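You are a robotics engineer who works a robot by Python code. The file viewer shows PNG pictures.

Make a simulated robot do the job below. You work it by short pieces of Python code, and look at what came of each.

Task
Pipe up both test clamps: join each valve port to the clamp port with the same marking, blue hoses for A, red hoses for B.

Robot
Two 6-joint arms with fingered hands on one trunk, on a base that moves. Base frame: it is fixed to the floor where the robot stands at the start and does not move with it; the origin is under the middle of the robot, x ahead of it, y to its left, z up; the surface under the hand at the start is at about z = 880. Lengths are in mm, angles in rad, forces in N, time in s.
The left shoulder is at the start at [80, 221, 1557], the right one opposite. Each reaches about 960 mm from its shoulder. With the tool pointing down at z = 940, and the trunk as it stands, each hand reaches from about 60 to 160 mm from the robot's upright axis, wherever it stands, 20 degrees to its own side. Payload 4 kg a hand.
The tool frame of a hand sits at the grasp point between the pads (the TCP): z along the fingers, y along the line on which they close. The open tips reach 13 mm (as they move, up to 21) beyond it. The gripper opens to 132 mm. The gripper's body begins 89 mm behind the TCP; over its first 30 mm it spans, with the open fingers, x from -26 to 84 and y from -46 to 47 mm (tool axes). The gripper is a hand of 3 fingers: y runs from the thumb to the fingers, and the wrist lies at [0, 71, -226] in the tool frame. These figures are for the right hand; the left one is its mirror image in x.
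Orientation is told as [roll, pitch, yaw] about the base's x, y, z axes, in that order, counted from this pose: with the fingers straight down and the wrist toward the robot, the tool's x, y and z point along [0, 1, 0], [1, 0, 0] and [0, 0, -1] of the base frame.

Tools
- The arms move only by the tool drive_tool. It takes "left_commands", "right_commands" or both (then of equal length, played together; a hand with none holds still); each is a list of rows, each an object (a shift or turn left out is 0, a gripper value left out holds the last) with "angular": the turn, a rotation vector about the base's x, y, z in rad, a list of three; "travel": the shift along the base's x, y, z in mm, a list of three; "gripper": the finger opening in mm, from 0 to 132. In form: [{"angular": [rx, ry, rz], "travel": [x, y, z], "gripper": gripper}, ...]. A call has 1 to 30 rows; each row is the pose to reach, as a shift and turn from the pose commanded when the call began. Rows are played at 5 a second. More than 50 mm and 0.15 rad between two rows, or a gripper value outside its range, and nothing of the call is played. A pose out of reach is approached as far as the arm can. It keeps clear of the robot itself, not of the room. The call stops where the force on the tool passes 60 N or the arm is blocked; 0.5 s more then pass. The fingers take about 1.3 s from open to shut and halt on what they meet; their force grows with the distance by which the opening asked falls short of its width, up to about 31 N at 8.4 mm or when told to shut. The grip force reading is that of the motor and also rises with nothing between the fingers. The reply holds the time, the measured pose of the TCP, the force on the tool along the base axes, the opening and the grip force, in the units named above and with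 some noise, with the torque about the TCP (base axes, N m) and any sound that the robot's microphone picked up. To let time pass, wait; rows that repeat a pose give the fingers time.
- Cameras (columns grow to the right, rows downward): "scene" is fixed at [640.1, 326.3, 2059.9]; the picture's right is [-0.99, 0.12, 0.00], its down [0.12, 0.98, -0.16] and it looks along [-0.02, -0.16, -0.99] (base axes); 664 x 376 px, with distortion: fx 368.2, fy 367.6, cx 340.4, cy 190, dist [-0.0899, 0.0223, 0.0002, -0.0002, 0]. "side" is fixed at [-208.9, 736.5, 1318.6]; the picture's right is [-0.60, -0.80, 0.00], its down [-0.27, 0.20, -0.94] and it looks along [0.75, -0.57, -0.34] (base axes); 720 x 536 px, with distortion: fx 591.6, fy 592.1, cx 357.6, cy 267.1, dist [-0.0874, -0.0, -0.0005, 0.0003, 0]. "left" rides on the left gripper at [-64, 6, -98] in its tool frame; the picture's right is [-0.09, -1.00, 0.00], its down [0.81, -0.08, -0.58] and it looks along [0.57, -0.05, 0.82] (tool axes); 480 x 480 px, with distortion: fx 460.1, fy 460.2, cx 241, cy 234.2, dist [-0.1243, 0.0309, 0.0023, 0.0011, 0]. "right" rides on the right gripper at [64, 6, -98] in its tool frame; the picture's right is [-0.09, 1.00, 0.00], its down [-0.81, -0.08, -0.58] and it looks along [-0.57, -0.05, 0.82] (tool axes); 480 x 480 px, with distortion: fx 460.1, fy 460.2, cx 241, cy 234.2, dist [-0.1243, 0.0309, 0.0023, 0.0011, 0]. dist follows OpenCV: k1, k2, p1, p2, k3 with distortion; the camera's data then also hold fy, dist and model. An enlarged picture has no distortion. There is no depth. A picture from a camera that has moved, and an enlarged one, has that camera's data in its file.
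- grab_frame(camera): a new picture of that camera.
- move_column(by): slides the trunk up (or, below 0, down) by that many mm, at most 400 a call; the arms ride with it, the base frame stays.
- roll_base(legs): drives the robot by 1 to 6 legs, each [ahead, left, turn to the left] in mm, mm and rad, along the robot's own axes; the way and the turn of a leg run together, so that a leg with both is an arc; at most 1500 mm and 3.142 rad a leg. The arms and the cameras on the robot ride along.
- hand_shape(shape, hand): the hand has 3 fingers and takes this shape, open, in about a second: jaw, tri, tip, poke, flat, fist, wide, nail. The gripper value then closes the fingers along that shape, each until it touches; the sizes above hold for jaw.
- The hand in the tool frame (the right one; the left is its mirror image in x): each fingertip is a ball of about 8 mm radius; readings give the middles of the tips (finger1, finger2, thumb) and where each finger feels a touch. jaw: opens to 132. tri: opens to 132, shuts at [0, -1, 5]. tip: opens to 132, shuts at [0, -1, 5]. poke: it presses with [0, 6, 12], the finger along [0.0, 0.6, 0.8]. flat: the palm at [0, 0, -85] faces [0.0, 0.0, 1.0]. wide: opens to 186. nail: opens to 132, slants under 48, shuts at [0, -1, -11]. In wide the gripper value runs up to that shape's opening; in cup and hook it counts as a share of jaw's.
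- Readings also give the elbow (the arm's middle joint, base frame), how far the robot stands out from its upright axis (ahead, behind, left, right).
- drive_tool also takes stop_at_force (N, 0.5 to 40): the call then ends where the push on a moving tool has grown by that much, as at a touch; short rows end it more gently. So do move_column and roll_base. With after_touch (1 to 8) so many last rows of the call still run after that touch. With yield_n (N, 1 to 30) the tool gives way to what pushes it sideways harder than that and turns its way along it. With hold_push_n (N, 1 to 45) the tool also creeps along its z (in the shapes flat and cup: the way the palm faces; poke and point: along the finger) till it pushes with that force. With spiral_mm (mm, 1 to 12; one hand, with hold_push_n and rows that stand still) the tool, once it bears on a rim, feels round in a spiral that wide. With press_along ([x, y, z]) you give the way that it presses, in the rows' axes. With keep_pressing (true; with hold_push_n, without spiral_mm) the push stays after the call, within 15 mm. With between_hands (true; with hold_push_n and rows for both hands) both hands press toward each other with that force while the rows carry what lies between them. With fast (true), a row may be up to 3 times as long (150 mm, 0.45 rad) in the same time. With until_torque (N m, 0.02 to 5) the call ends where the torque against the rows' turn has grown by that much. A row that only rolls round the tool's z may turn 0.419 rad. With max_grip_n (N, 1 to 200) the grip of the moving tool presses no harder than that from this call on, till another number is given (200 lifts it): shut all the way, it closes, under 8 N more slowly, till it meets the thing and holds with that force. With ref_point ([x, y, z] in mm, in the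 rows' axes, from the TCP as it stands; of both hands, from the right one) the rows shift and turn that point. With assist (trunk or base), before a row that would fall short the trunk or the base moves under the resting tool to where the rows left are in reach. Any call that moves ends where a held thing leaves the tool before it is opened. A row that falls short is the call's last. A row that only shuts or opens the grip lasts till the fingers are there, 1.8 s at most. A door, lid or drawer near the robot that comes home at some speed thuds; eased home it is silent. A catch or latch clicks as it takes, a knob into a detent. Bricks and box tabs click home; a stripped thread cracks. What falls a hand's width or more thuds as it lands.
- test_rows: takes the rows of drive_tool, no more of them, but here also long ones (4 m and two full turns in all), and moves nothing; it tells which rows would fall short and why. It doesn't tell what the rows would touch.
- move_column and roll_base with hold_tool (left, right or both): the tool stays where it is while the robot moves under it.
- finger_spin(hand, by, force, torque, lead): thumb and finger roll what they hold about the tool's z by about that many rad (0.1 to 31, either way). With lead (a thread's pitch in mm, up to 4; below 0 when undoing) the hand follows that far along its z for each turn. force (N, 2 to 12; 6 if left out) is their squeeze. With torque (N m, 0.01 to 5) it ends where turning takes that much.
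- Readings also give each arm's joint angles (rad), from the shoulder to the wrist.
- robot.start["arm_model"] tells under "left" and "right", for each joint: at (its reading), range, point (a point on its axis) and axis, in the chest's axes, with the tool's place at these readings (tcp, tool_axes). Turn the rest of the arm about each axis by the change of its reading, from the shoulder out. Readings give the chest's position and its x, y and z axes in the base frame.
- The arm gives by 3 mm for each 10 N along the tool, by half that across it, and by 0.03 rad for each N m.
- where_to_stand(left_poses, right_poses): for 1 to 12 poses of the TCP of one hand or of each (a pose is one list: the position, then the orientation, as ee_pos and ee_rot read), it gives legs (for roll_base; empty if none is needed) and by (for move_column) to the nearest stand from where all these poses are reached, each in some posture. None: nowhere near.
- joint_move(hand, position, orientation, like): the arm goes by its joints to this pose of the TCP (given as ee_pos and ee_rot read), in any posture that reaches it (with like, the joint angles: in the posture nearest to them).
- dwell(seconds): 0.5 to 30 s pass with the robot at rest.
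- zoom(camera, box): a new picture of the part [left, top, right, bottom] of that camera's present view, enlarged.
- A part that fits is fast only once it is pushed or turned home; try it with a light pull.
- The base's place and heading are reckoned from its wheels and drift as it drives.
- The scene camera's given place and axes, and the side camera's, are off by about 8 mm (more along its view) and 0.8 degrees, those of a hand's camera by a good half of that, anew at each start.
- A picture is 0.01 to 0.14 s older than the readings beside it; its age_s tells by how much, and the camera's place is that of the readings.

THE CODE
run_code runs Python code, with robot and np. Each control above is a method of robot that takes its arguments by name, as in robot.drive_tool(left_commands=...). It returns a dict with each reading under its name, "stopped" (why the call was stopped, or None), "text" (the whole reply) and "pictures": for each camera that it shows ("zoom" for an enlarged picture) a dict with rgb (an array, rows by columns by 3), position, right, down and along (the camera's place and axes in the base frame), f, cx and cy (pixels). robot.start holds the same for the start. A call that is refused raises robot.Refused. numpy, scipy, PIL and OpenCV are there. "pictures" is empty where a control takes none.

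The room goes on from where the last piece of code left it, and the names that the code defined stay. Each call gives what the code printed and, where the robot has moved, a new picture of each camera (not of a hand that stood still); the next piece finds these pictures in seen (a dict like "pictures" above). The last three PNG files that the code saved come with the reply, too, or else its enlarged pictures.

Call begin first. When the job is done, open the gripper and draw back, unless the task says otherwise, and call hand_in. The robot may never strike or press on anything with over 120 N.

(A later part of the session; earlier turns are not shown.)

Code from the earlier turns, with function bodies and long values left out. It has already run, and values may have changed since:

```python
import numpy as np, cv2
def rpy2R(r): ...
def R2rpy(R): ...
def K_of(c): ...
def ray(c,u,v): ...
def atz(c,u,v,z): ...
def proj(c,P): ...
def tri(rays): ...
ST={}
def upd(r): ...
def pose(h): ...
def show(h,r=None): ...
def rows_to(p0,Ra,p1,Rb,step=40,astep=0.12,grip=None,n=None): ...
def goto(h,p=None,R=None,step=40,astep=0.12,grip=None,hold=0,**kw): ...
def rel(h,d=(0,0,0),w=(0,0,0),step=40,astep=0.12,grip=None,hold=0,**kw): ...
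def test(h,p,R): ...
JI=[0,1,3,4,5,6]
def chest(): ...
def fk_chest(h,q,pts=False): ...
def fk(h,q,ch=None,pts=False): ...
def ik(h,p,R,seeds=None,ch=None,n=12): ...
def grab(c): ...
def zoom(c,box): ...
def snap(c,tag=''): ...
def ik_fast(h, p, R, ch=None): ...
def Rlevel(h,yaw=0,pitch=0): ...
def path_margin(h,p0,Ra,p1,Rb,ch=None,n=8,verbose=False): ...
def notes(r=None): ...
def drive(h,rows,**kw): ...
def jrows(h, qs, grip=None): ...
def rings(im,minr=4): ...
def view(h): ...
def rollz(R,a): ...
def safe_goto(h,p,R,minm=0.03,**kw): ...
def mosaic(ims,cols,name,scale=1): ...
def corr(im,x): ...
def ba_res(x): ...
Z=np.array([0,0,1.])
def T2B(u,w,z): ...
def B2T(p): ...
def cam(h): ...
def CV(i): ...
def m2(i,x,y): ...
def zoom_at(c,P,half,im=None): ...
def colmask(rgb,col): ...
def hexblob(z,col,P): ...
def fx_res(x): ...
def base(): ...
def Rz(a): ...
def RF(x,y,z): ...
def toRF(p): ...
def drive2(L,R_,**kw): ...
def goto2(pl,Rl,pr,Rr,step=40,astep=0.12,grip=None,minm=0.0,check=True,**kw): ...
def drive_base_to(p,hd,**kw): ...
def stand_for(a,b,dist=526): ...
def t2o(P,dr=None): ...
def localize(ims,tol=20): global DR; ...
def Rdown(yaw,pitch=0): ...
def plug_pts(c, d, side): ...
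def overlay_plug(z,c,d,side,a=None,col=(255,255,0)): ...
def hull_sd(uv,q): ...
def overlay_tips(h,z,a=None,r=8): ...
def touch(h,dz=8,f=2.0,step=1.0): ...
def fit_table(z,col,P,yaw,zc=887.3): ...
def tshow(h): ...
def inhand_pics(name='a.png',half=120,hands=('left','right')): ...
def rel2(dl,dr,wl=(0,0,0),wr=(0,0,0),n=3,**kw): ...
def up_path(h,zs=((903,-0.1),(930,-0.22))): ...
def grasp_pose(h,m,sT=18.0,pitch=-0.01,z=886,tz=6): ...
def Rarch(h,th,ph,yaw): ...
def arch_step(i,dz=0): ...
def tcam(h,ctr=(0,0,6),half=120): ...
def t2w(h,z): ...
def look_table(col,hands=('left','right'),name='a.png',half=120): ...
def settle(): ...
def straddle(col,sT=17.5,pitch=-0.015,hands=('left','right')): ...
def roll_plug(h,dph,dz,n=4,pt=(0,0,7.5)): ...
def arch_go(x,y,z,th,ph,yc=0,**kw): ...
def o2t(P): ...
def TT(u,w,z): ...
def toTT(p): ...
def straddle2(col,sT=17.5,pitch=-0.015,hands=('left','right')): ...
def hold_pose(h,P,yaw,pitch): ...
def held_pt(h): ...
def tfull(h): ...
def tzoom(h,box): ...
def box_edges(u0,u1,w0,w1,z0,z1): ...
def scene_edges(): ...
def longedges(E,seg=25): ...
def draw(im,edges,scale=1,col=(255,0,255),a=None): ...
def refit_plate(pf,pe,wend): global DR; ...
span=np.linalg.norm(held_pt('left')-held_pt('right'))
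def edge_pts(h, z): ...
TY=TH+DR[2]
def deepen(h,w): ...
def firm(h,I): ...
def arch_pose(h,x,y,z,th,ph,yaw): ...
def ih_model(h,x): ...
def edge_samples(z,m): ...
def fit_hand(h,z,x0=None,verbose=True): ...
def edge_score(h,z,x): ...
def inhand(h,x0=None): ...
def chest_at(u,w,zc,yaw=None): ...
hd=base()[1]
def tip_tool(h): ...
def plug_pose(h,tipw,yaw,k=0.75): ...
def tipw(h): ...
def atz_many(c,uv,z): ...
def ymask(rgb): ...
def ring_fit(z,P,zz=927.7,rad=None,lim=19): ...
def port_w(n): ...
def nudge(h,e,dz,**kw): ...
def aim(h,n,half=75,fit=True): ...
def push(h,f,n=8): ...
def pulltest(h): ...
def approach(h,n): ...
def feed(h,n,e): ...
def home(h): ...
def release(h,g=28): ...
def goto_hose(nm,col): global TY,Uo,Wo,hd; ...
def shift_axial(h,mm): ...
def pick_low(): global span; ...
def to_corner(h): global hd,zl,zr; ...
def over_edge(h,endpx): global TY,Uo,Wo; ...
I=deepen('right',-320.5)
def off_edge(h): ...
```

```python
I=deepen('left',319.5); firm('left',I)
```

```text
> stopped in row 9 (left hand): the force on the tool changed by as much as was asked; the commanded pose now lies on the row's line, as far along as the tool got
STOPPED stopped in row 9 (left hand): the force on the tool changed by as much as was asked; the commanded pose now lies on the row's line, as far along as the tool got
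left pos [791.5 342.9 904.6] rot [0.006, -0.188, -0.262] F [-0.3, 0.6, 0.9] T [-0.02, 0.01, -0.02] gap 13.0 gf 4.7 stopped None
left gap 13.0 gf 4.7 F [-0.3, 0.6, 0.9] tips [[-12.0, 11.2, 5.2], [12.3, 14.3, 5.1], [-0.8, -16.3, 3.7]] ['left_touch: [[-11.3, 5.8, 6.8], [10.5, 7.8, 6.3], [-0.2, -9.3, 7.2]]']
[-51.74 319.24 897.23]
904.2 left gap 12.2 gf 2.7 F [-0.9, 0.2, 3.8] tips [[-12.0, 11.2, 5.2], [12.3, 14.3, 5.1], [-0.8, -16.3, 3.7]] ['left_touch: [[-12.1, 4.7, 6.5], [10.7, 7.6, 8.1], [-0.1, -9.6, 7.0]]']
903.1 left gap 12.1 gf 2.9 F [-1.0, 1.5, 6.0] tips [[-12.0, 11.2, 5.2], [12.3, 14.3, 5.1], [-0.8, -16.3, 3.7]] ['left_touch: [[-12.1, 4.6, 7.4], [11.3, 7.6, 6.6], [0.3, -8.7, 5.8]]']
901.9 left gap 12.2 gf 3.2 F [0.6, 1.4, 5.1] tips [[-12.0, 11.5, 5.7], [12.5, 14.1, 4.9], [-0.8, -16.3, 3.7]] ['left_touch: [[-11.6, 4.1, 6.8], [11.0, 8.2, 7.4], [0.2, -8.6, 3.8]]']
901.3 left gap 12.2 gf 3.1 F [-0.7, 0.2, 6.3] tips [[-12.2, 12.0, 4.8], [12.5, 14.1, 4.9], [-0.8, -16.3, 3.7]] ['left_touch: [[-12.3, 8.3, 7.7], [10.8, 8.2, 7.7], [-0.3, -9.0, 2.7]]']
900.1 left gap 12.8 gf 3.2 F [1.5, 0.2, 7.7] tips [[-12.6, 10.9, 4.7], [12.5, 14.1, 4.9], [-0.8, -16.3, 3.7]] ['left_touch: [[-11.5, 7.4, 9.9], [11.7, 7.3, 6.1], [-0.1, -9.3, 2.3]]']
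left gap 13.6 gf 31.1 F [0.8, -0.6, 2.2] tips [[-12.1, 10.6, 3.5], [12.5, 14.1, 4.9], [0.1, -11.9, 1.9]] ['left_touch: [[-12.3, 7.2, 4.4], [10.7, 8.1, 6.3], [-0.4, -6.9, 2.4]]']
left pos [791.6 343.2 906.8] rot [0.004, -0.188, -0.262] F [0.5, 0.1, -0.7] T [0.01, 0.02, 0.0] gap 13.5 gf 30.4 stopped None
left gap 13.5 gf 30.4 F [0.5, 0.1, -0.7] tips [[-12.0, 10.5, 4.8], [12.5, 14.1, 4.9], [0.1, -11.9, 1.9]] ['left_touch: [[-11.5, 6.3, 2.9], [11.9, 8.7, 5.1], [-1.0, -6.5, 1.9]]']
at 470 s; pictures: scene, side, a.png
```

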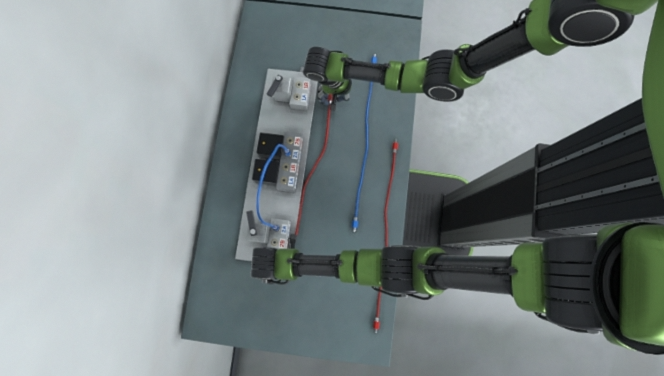

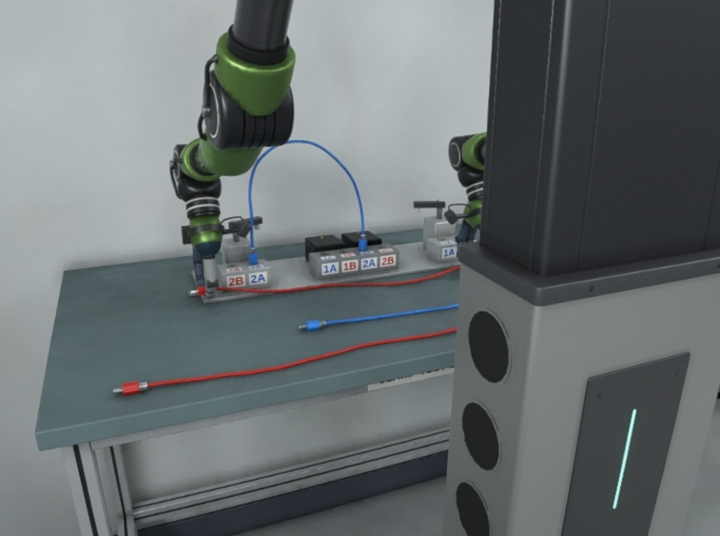

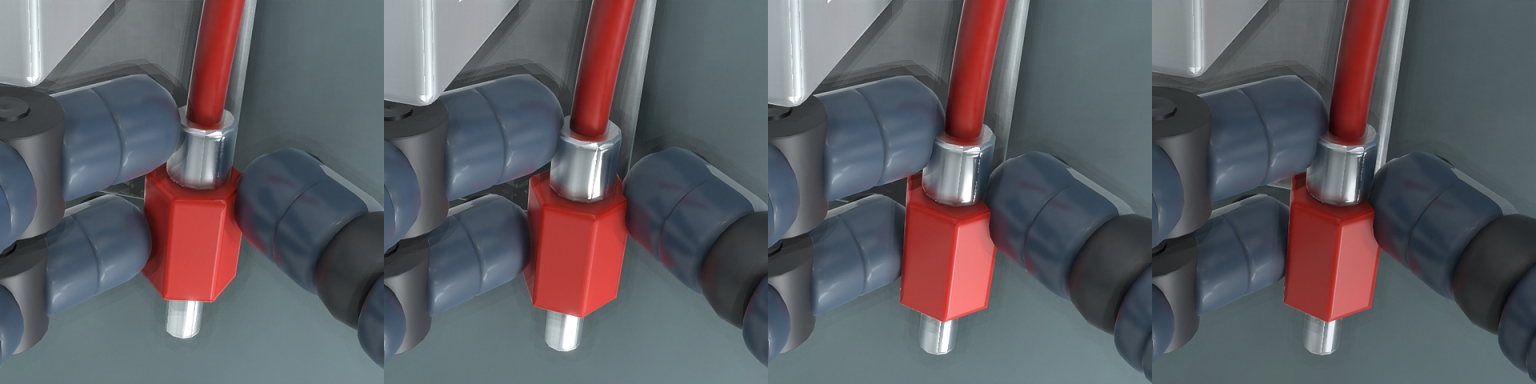

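```python
def make_arch(half,wb):
    global hd
    drive_base_to(TT(-700,wb,0),base()[1],stop_at_force=10); hd=base()[1]
    pl,pr=toRF(pose('left')[0]),toRF(pose('right')[0]); yc=(pl[1]+pr[1])/2; y0=(pl[1]-pr[1])/2; print(pl,pr)
    for wp in [(520,y0-4,930,0.1,-0.35),(520,y0-14,965,0.3,-0.65),(520,y0-32,1000,0.6,-1.0),(525,max(215,half+40),1030,0.95,-1.3),(535,max(175,half+20),1040,1.3,-1.5),(545,half,1040,np.pi/2,-np.pi/2)]:
        yaw=base()[1]
        r=goto2(*arch_pose('left',wp[0],wp[1]+yc,*wp[2:],yaw),*arch_pose('right',wp[0],wp[1]-yc,*wp[2:],yaw),step=12,astep=0.08,minm=-0.03)
        print(wp[2:4],ST['left_finger_gap'],ST['right_finger_gap'],ST['left_grip_force'],ST['right_grip_force'])
        if r is None or r['stopped'] or min(ST['left_grip_force'],ST['right_grip_force'])<25: return False
    mosaic([inhand(h)[1] for h in ('left','right')],2,'a.png',1.2); return True
def postures(wb,L,Rr,ubs=(-645,),zcs=(1400,1380,1360)):
  for ub in ubs:
    for zc in zcs:
        out=[]
        for h,(w,yw) in (('left',L),('right',Rr)):
            ch=chest_at(ub,wb,zc); s=ik_fast(h,TT(-3,w,950),Rlevel(h,TY+yw,0.03),ch)
            if s: q=s[0][0]; P=fk(h,q,ch,True)[2]; out.append((q[JI].round(2).tolist(),toTT(P[5]).round(0).tolist()))
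        print(ub,zc,out)
off_edge('left')
make_arch(142,0)
for wb in (-120,-160): postures(wb,(22,-0.3),(-263,0.15))
```

```text
left gap 13.5 gf 30.6 F [0.2, 0.0, 0.2] tips [[-12.0, 10.5, 4.8], [12.5, 14.1, 4.9], [0.1, -11.9, 1.9]] ['left_touch: [[-10.9, 5.9, 2.6], [11.9, 9.4, 5.3], [-0.3, -6.6, 1.1]]']
right gap 11.4 gf 30.6 F [-0.9, 0.4, -0.6] tips [[12.5, 13.2, 6.0], [-11.0, 15.2, 5.7], [-0.2, -10.0, 1.6]] ['right_touch: [[11.8, 8.7, 3.8], [-11.3, 10.5, 6.2], [-0.4, -5.2, 2.9]]']
base [83.8, 197.8, -0.273] None
[510.87 279.08 909.3 ] [ 518.37 -273.26  907.5 ]
(930, 0.1) 13.5 11.4 31.1 30.9
(965, 0.3) 13.5 11.4 30.2 30.6
(1000, 0.6) 13.6 11.4 30.5 31.6
(1030, 0.95) 13.6 11.3 30.8 30.8
(1040, 1.3) 13.6 11.3 31.2 31.6
(1040, 1.5707963267948966) 13.6 11.3 31.2 31.0
left [6.36 1.35 1.61] tilt y,z deg [0.02 2.86] spin 0.1 score 0.9
right [-5.41  2.13  1.74] tilt y,z deg [-1.23  3.45] spin 2.7 score 0.89
-645 1400 [([0.15, -0.01, 1.49, 1.59, -1.15, -0.07], [-198.0, 156.0, 957.0]), ([0.07, -0.07, 1.55, 1.61, -0.92, -0.07], [-215.0, -367.0, 957.0])]
-645 1380 [([0.15, -0.02, 1.56, 1.56, -1.15, -0.0], [-198.0, 156.0, 957.0]), ([0.07, -0.08, 1.62, 1.56, -0.92, 0.0], [-215.0, -367.0, 957.0])]
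-645 1360 [([0.15, -0.03, 1.62, 1.53, -1.15, 0.06], [-198.0, 156.0, 957.0]), ([0.07, -0.08, 1.68, 1.52, -0.92, 0.08], [-215.0, -367.0, 957.0])]
-645 1400 [([0.25, 0.01, 1.46, 1.58, -1.25, -0.07], [-198.0, 156.0, 957.0]), ([-0.04, -0.07, 1.55, 1.62, -0.81, -0.08], [-215.0, -367.0, 957.0])]
-645 1380 [([0.25, 0.0, 1.53, 1.56, -1.25, -0.01], [-198.0, 156.0, 957.0]), ([-0.04, -0.08, 1.62, 1.56, -0.81, 0.01], [-215.0, -367.0, 957.0])]
-645 1360 [([0.25, -0.0, 1.6, 1.54, -1.25, 0.06], [-198.0, 156.0, 957.0]), ([-0.04, -0.08, 1.68, 1.51, -0.81, 0.09], [-215.0, -367.0, 957.0])]
at 486 s; pictures: scene, right, left, side, a.png
```

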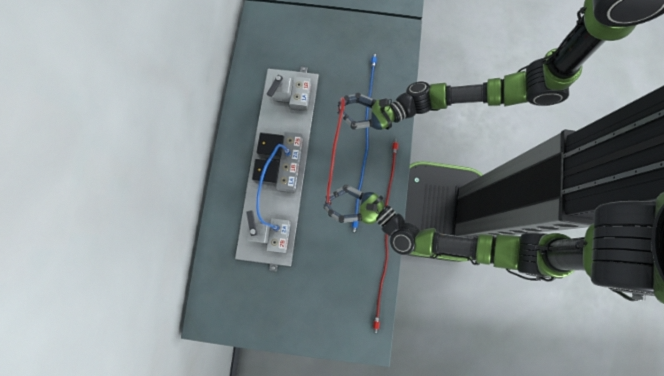

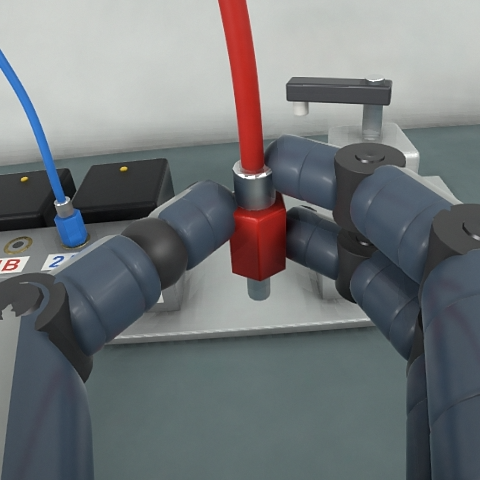

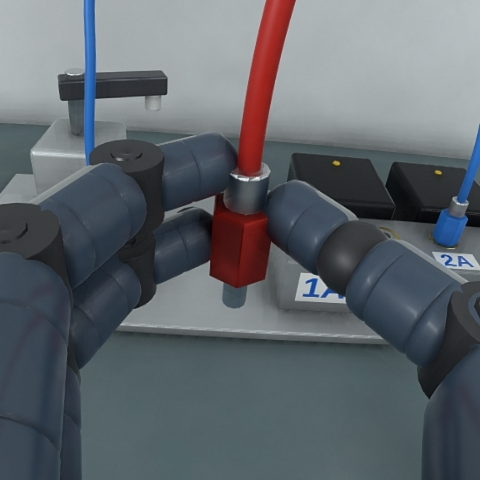

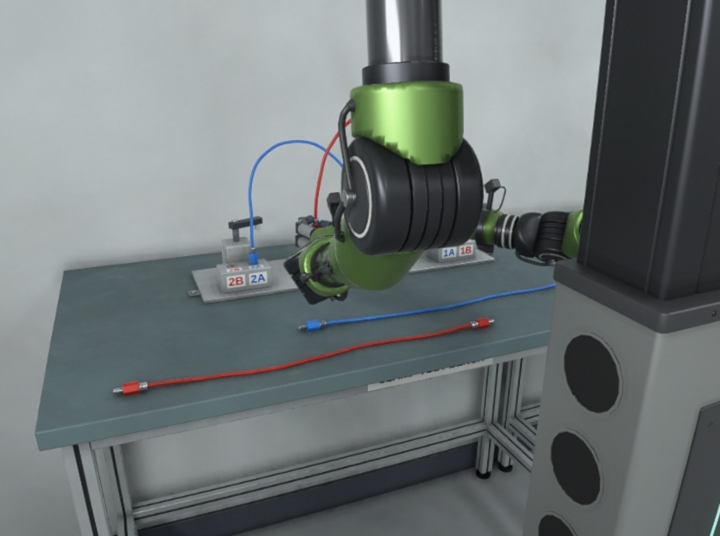

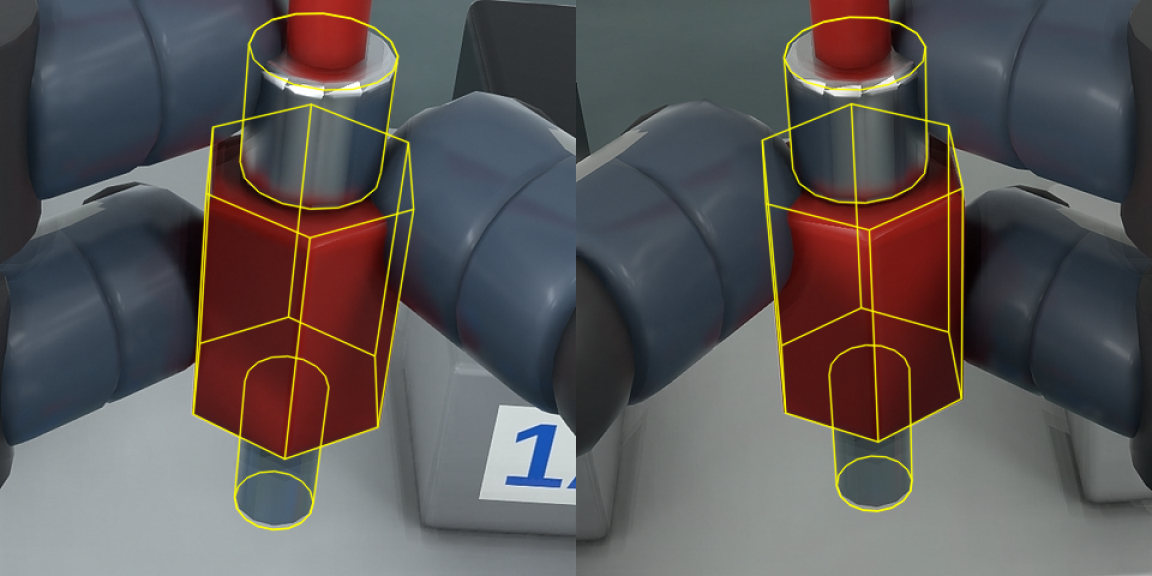

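```python
def station(wb,L,Rr):
    global hd,JOB
    drive_base_to(TT(-645,wb,0),base()[1],stop_at_force=10); hd=base()[1]
    r=upd(robot.move_column(by=-200,hold_tool='both')); notes(); print(r['stopped'],ST['chest position'])
    JOB={'left':L,'right':Rr}; P={}
    for h,(n,yw) in JOB.items():
        f=np.array([np.cos(TY+yw),np.sin(TY+yw),0]); P[h]=plug_pose(h,port_w(n)-f*50+Z*45,TY+yw)
    goto2(*P['left'],*P['right'],step=12,stop_at_force=5); settle()
    A={h:aim(h,JOB[h][0]) for h in JOB}
    mosaic([A[h][3] for h in JOB],2,'a.png'); return A
def hover(A,dz=12):
    for d,st in ((dz+12,8),(dz,4)):
        P={h:plug_pose(h,A[h][1]+Z*d,TY+JOB[h][1]) for h in JOB}
        r=goto2(*P['left'],*P['right'],step=st,stop_at_force=4)
        if r is None or r['stopped']: break
    settle(); show('left'); show('right')
    A={h:aim(h,JOB[h][0]) for h in JOB}
    mosaic([A[h][3] for h in JOB],2,'a.png'); return A
A=station(-120,('v1B',-0.3),('c1B',0.15))
```

```text
base [110.4, 70.3, -0.27] None
None [109.4, 70.6, 1383.9]
left [6.63 1.32 1.89] tilt y,z deg [0.06 2.73] spin 0.6 score 0.86
left v1B ring [ -3.61  23.77 933.  ] scale 1.005 q 0.83 err u,w,z [ 45.21 -12.6  -38.89]
right [-5.37  2.19  1.65] tilt y,z deg [-1.28  3.6 ] spin 2.7 score 0.92
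right c1B ring [  -5.31 -261.29  934.86] scale 1.017 q 0.78 err u,w,z [ 42.9    8.53 -37.96]
at 496 s; pictures: scene, right, left, side, a.png
```

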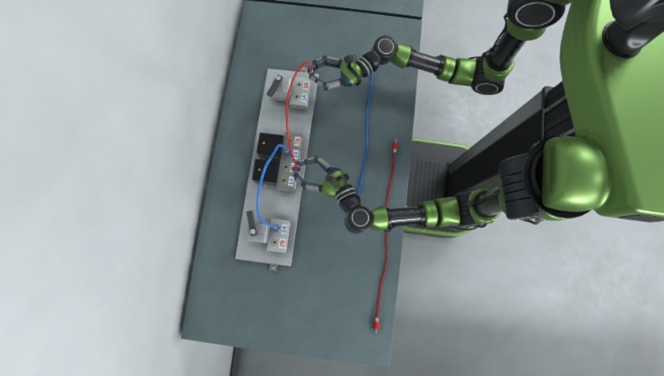

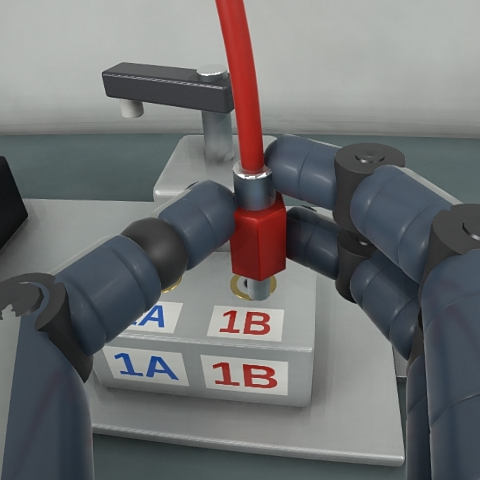

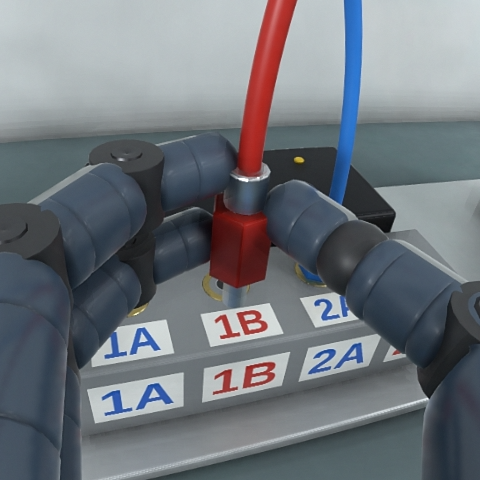

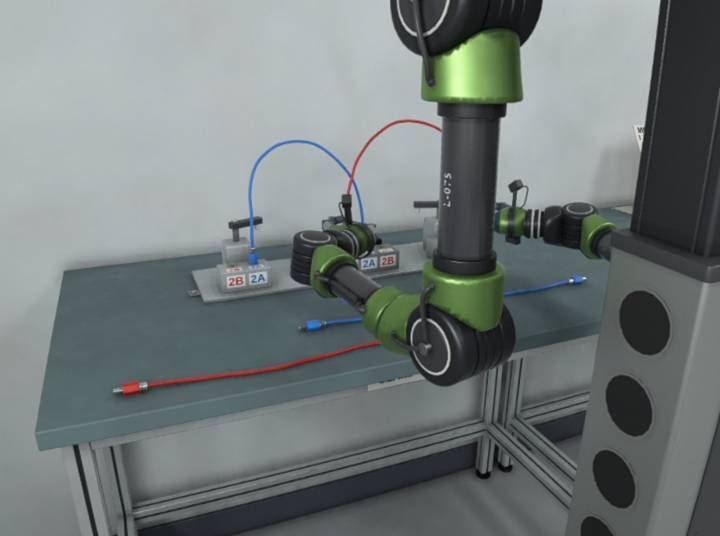

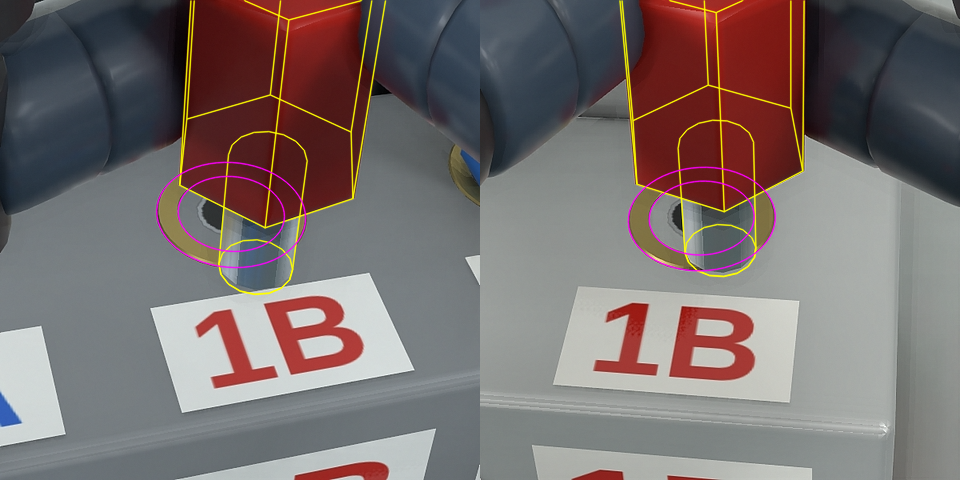

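```python
A=hover(A,10)
```

```text
left pos [760.5  44.8 977.8] rot [-1.539, -0.001, 1.013] F [0.1, 0.5, -0.8] T [0.0, -0.01, -0.02] gap 13.5 gf 30.7 stopped None
right pos [ 686.7 -229.3  975.5] rot [1.516, -0.02, -1.679] F [0.1, 0.1, -0.4] T [-0.01, 0.0, 0.02] gap 11.4 gf 30.6 stopped None
left [6.58 1.34 1.8 ] tilt y,z deg [0.07 3.06] spin 0.7 score 0.9
left v1B ring [ -2.5   23.84 934.19] scale 1.024 q 0.94 err u,w,z [  1.51  -0.03 -11.98]
right [-5.41  2.16  1.67] tilt y,z deg [-1.22  3.69] spin 2.9 score 0.93
right c1B ring [  -2.53 -261.6   933.54] scale 1.017 q 0.96 err u,w,z [  2.84   1.07 -11.51]
at 500 s; pictures: scene, right, left, side, a.png
```

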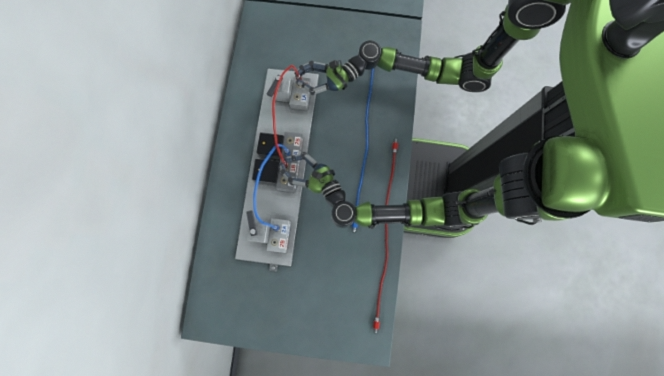

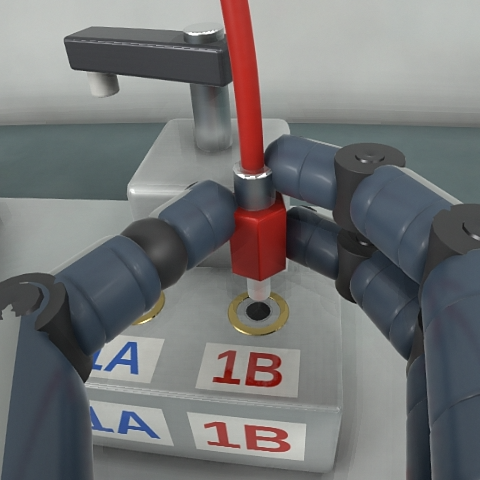

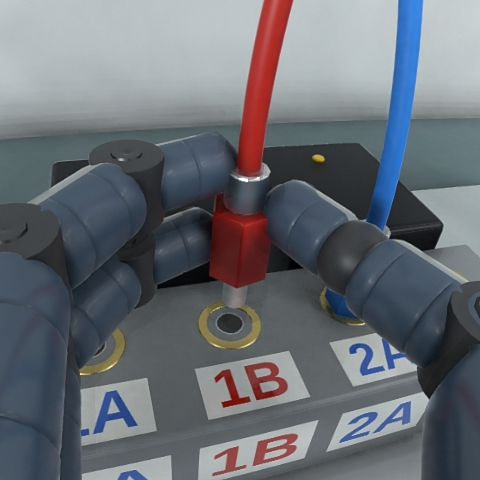

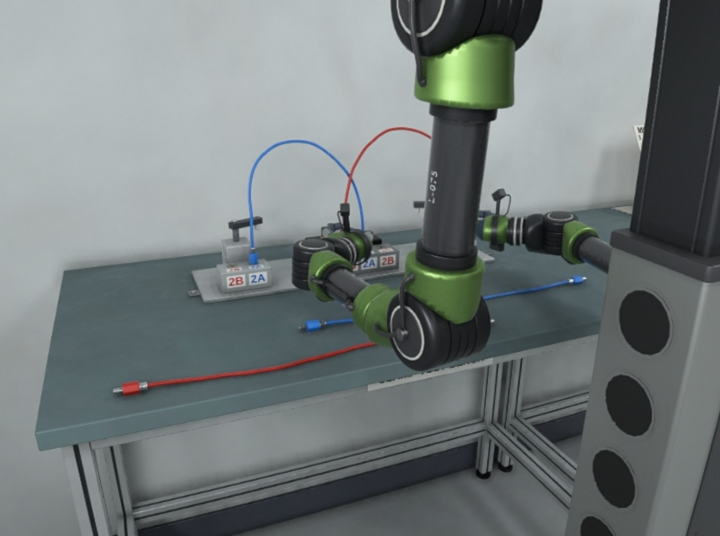

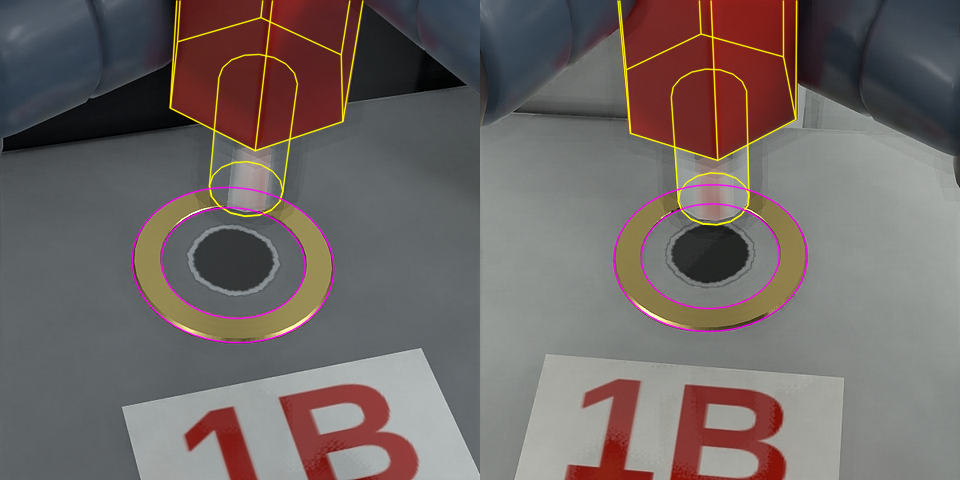

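```python
def insert(h):
    n=JOB[h][0]
    e,a1=approach(h,n); e,b=feed(h,n,e); I=[a1,b]; ok=False
    if e[2]>1.8 and np.hypot(e[0],e[1])<1.6:
        ok=home(h)
        if ok: I.append(pulltest(h))
    mosaic(I,len(I),'a.png'); print('done',ok); return ok
insert('left')
```

```text
left [6.62 1.32 1.85] tilt y,z deg [0.11 3.05] spin 0.7 score 0.89
left v1B ring [ -2.52  23.84 934.22] scale 1.024 q 0.94 err u,w,z [  1.45  -0.01 -11.91]
left [6.59 1.29 1.84] tilt y,z deg [0.17 3.03] spin 0.9 score 0.89
left v1B ring [ -1.73  23.84 932.5 ] scale 1.012 q 0.92 err u,w,z [-0.36  0.11 -5.76]
  > stopped in row 14 (left hand): the force on the tool changed by as much as was asked; the commanded pose now lies on the row's line, as far along as the tool got
STOPPED stopped in row 14 (left hand): the force on the tool changed by as much as was asked; the commanded pose now lies on the row's line, as far along as the tool got
left pos [763.5  45.1 960.1] rot [-1.541, -0.003, 1.012] F [0.0, -0.1, -0.7] T [-0.02, 0.02, 0.01] gap 13.5 gf 31.4 stopped None
left v1B ring [ -1.36  24.87 932.84] scale 1.02 q 0.78 err u,w,z [-0.27 -0.09  4.37]
8 N: z 955.6 F [-0.9, -0.6, 7.1] T [-0.02, 0.03, -0.02] [-0.43, -0.74, 4.53] ['left_touch: [[-11.8, 6.9, 3.0], [10.7, 9.3, 4.7], [0.5, -6.9, 1.7]]'] None
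  > heard: snap
17 N: z 950.2 F [-0.7, -1.1, 14.3] T [0.04, -0.01, 0.0] [-0.92, -0.67, 10.99] ['left_touch: [[-12.2, 5.9, 2.7], [10.6, 9.2, 5.6], [-0.2, -7.4, 1.7]]'] None
pull: z 950.2 950.7 952.6 F [-0.9, -0.5, -6.6] None
relaxed 952.2 [-1.7, 0.2, 2.8]
done True
at 514 s; pictures: scene, left, side, a.png
```

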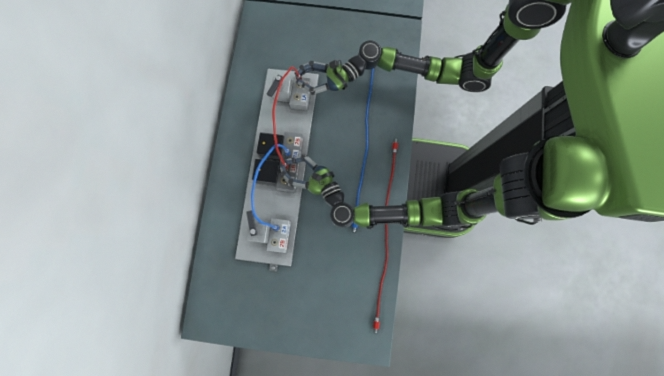

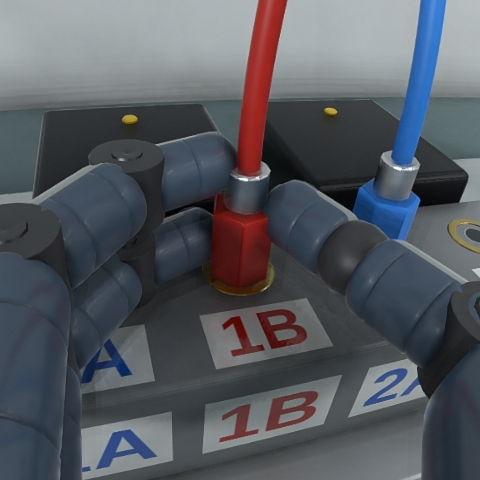

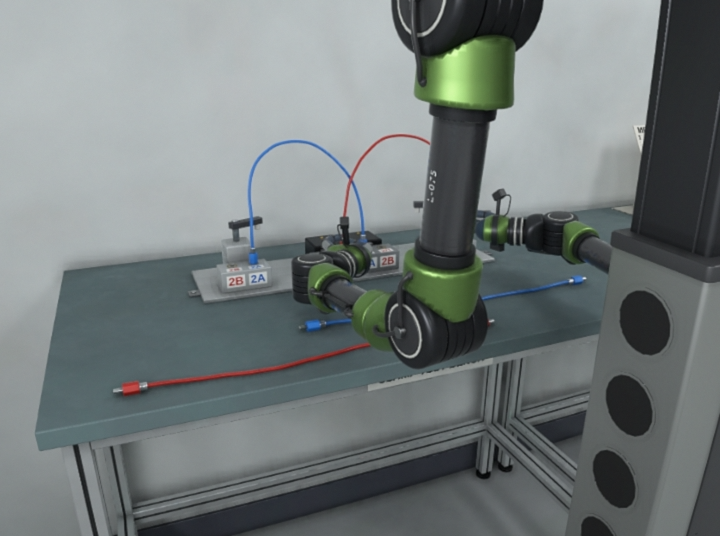

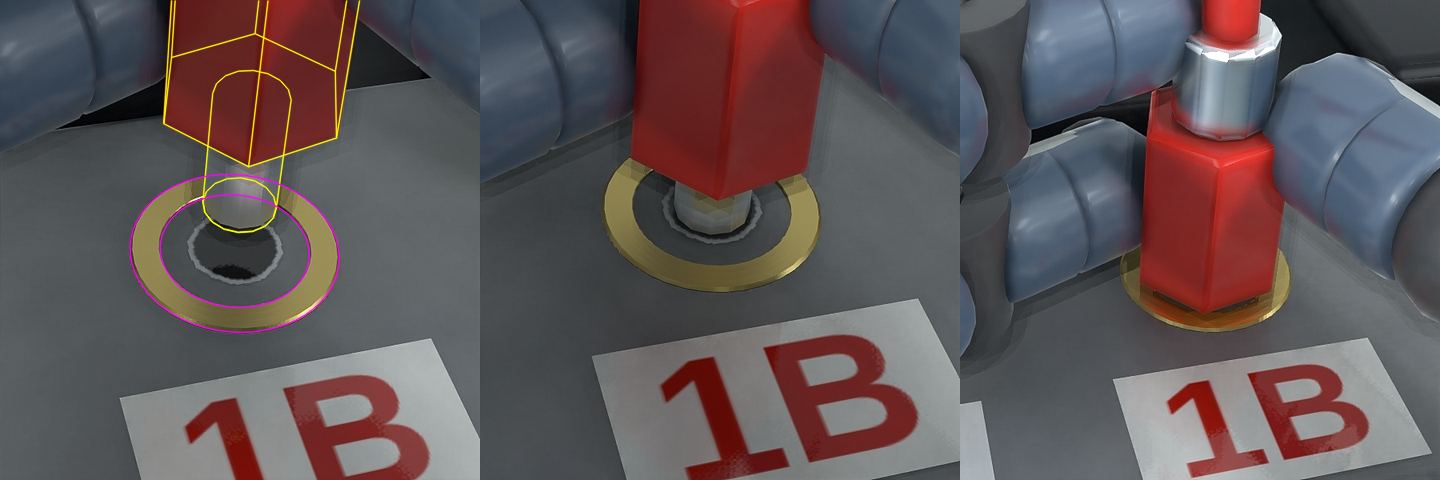

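```python
def reseat(h):
    push(h,16,n=6); drive(h,[{}]*5,hold_push_n=1,press_along=[0,0,-1]); print('reseated',ST[h+'_ee_pos'][2],ST[h+'_contact_force'])
reseat('left')
if insert('right'): reseat('right')
```

```text
16 N: z 950.5 F [-1.7, -0.5, 14.7] T [0.04, 0.01, 0.03] [-1.2, -0.69, 10.99] ['left_touch: [[-12.3, 5.7, 2.8], [10.7, 9.5, 4.7], [0.0, -6.6, 2.5]]'] None
reseated 951.0 [1.5, -0.4, 1.9]
right [-5.42  2.17  1.67] tilt y,z deg [-1.2   3.75] spin 2.8 score 0.92
right c1B ring [  -1.6  -262.13  933.75] scale 1.019 q 0.96 err u,w,z [  2.59   1.04 -11.5 ]
right [-5.87  2.27  2.22] tilt y,z deg [-1.5   3.42] spin 2.3 score 0.89
right c1B ring [  -2.97 -262.25  933.62] scale 1.021 q 0.73 err u,w,z [ 0.06  0.32 -4.05]
  > stopped in row 13 (right hand): the force on the tool changed by as much as was asked; the commanded pose now lies on the row's line, as far along as the tool got
STOPPED stopped in row 13 (right hand): the force on the tool changed by as much as was asked; the commanded pose now lies on the row's line, as far along as the tool got
right pos [ 689.5 -228.2  957.6] rot [1.517, -0.021, -1.679] F [2.5, -0.9, -1.5] T [-0.03, -0.04, 0.03] gap 11.3 gf 31.2 stopped None
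right c1B ring [  -2.54 -260.81  931.72] scale 1.007 q 0.8 err u,w,z [-0.03  0.05  5.04]
8 N: z 954.6 F [1.6, 0.2, 6.9] T [-0.02, -0.01, 0.01] [0.88, 0.33, 4.27] ['right_touch: [[12.3, 9.0, 2.9], [-11.0, 10.0, 6.6], [0.1, -4.7, 2.2]]'] None
  > heard: snap
17 N: z 947.9 F [0.4, 0.0, 14.3] T [-0.04, -0.06, 0.01] [0.73, 0.13, 11.23] ['right_touch: [[12.3, 9.1, 4.0], [-12.1, 11.5, 6.1], [0.1, -4.6, 2.0]]'] None
pull: z 947.9 948.5 949.8 F [1.9, 0.0, -7.9] None
relaxed 949.3 [-0.4, 0.5, 4.0]
done True
16 N: z 948.4 F [-0.7, 0.9, 17.2] T [-0.04, -0.01, -0.04] [0.0, 0.52, 12.37] ['right_touch: [[12.4, 9.2, 4.0], [-11.4, 11.5, 6.1], [-0.1, -4.7, 2.4]]'] None
reseated 949.0 [1.5, -0.1, 2.2]
at 532 s; pictures: scene, right, side, a.png
```

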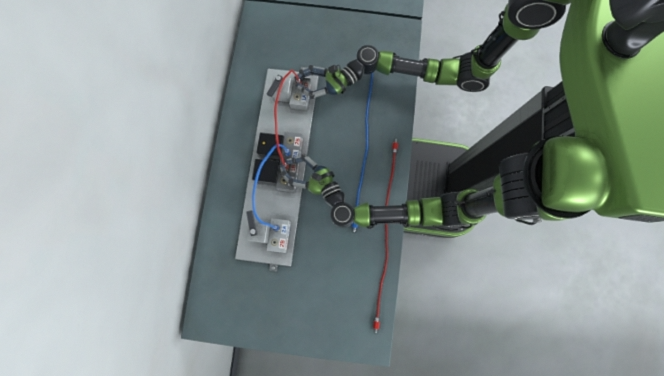

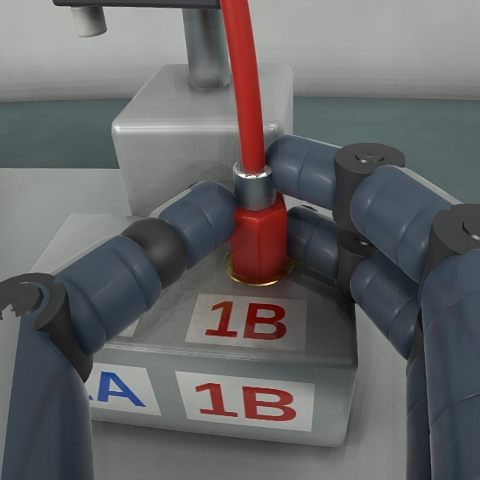

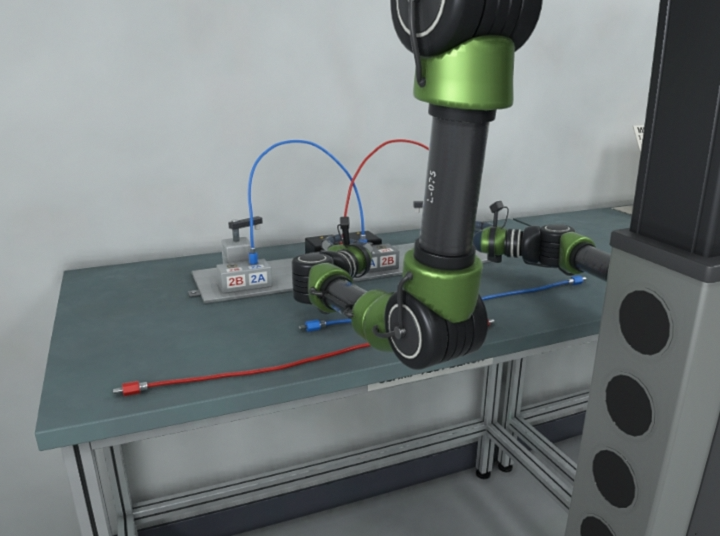

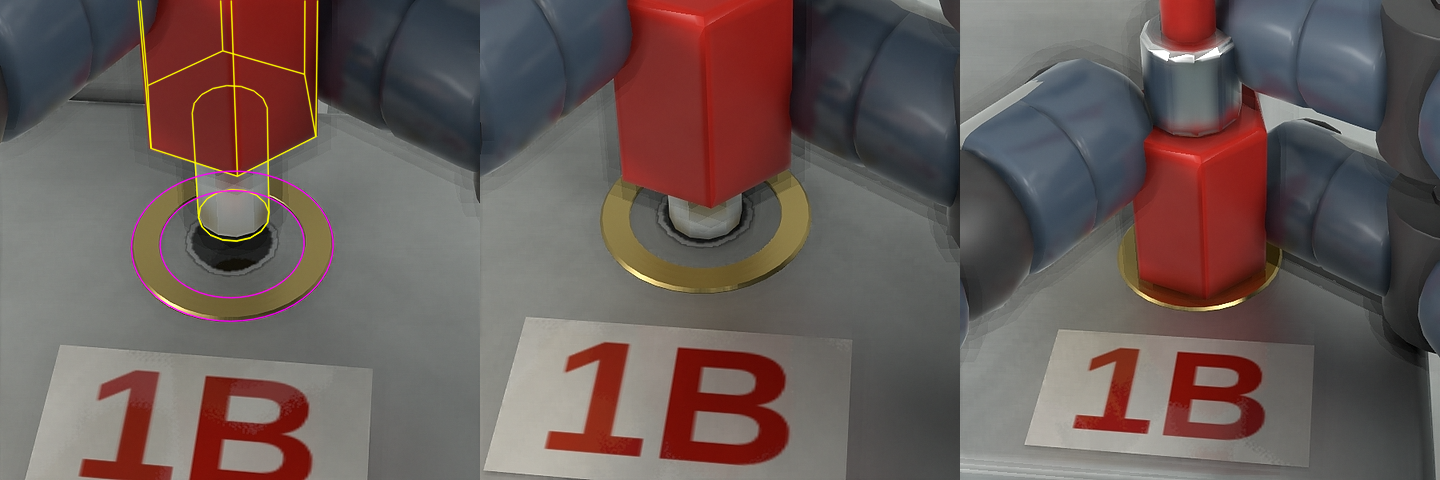

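```python
for h in ('left','right'): release(h,26)
settle(); mosaic([tfull('left')['rgb'],tfull('right')['rgb']],2,'b.png')
r=upd(robot.move_column(by=200)); notes(); print(ST['trunk travel left (down, up)'],ST['chest position'])
goto_hose('b2','b')
```

```text
left pos [695.8  85.1 979. ] rot [-1.54, -0.001, 1.013] F [-0.1, 0.3, -0.1] T [0.02, 0.02, -0.01] gap 26.1 gf 0.1 stopped None
right pos [ 610.1 -218.1  975.9] rot [1.515, -0.022, -1.68] F [0.2, -0.2, -0.6] T [0.0, 0.03, 0.03] gap 27.1 gf 0.0 stopped None
[-837.0, 3.0] [108.9, 70.1, 1583.0]
base [-12.1, 104.1, -0.266] None
DR [-5.04  8.2 ] -0.0016 ['c2B', 'v1A', 'v2B', 'c1A'] res 2.28
[523.55 295.81 887.3 ] [ 527.63 -286.99  887.3 ]
left [571.19 247.38   1.32   1.48] 0.49 in tool [ 1.04 -9.21 43.67] [ 1.   -0.01 -0.  ]
right [ 424.28 -308.26   -1.83    1.15] 0.42 in tool [ -2.94 -10.19  43.41] [-1.    0.01 -0.  ]
[525.11 291.57 887.3 ] [-240.3  168.7  887.3]
[ 529.43 -283.15  887.3 ] [-239.86 -406.03  887.3 ]
at 559 s; pictures: scene, right, left, side, b.png, a.png
```

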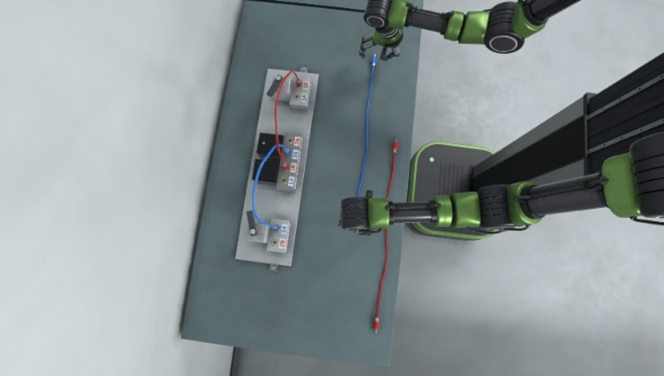

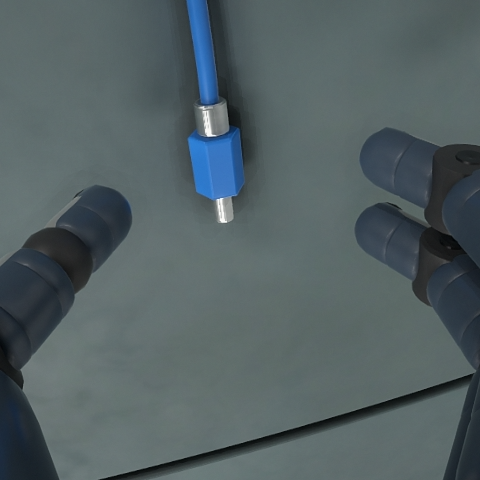

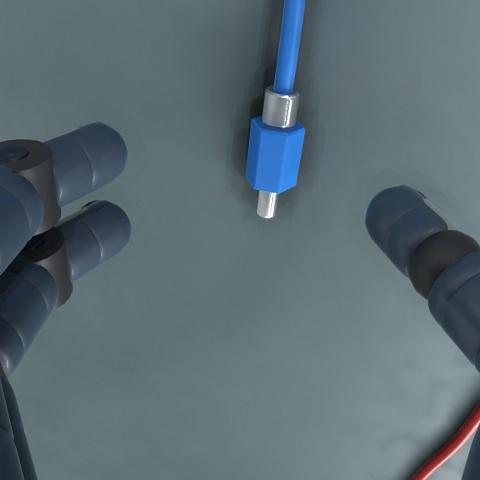

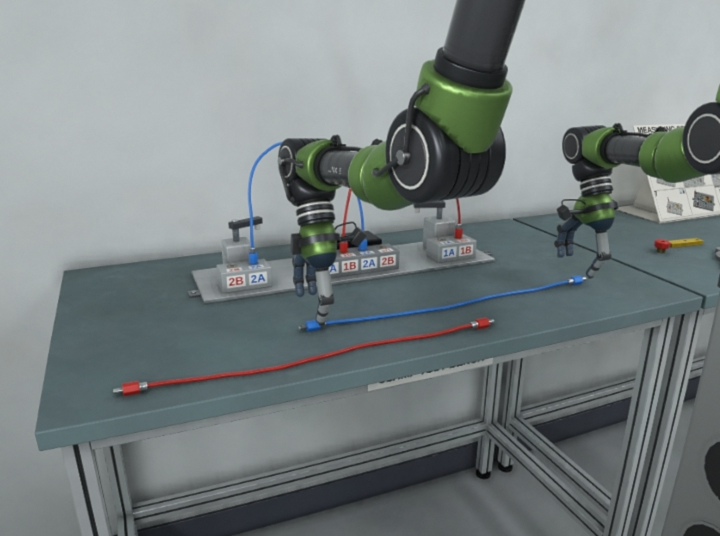

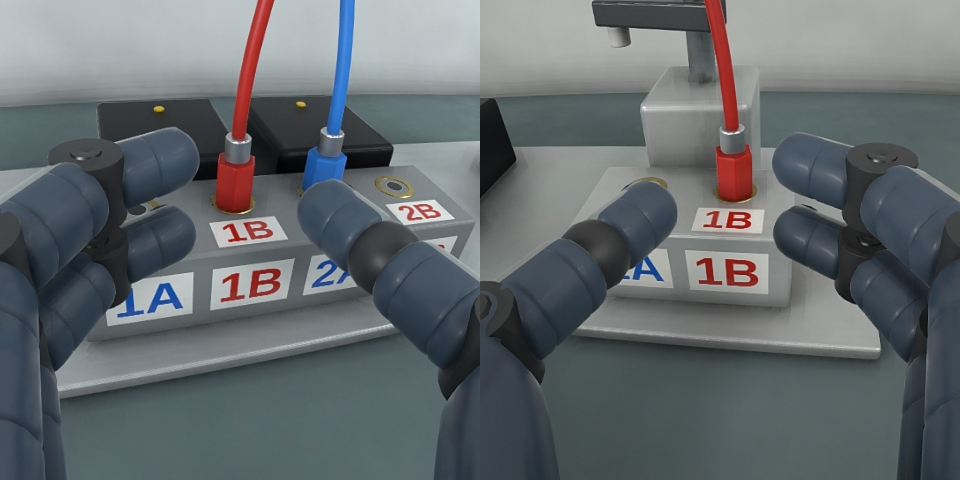

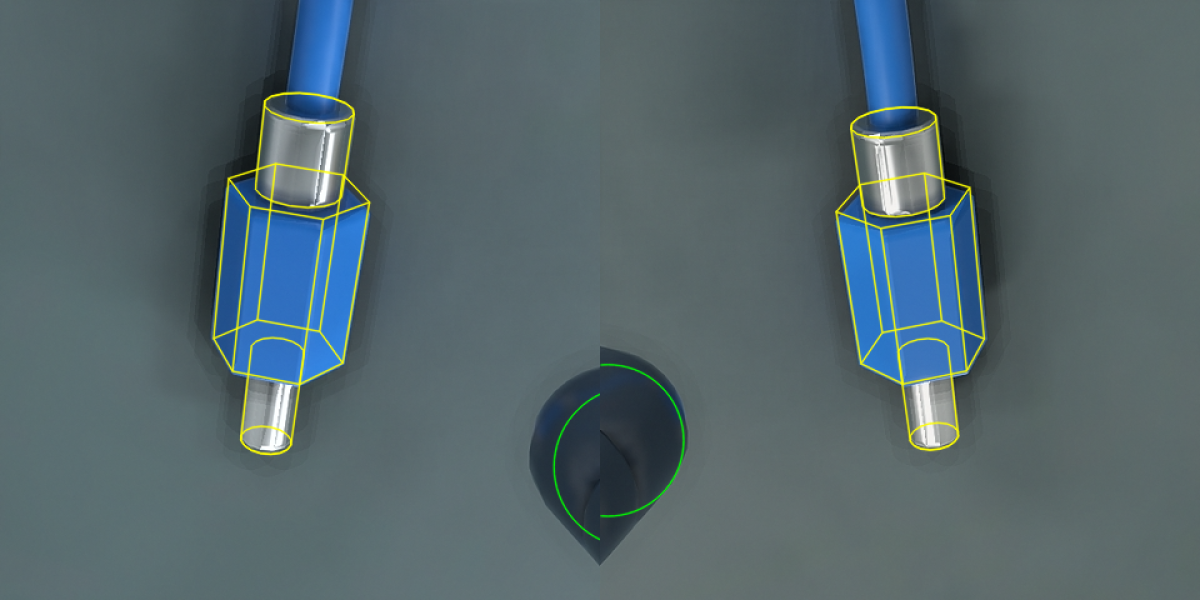

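```python
straddle('b',sT=17.9)
```

```text
left [572.26 246.2    1.31   0.95] 0.41 in tool [ 7.38 -2.12 13.8 ] [ 1.    0.01 -0.  ]
right [ 422.76 -309.18   -1.83    0.91] 0.38 in tool [-8.04 -2.8  14.93] [-1. -0.  0.]
  > stopped in row 8 (left hand): the force on the tool changed by as much as was asked; the commanded pose now lies on the row's line, as far along as the tool got
STOPPED stopped in row 8 (left hand): the force on the tool changed by as much as was asked; the commanded pose now lies on the row's line, as far along as the tool got
left pos [569.1 240.3 895. ] rot [0.002, -0.021, -0.26] F [0.0, -0.2, 1.0] T [0.0, 0.01, -0.02] gap 33.0 gf 0.0 stopped None
  > stopped in row 7 (right hand): the force on the tool changed by as much as was asked; the commanded pose now lies on the row's line, as far along as the tool got
STOPPED stopped in row 7 (right hand): the force on the tool changed by as much as was asked; the commanded pose now lies on the row's line, as far along as the tool got
right pos [ 424.9 -301.8  895.9] rot [-0.002, -0.021, -0.255] F [-0.3, 0.0, 0.7] T [-0.02, 0.03, 0.0] gap 34.3 gf 0.0 stopped None
left [570.09 246.95   1.31   0.78] 0.4 in tool [ 6.54 -0.98  7.69] [1. 0. 0.]
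right [ 423.25 -308.26   -1.82    1.2 ] 0.34 in tool [-6.65 -0.15  8.61] [-1.  0.  0.]
at 569 s; pictures: scene, right, left, side, a.png
```

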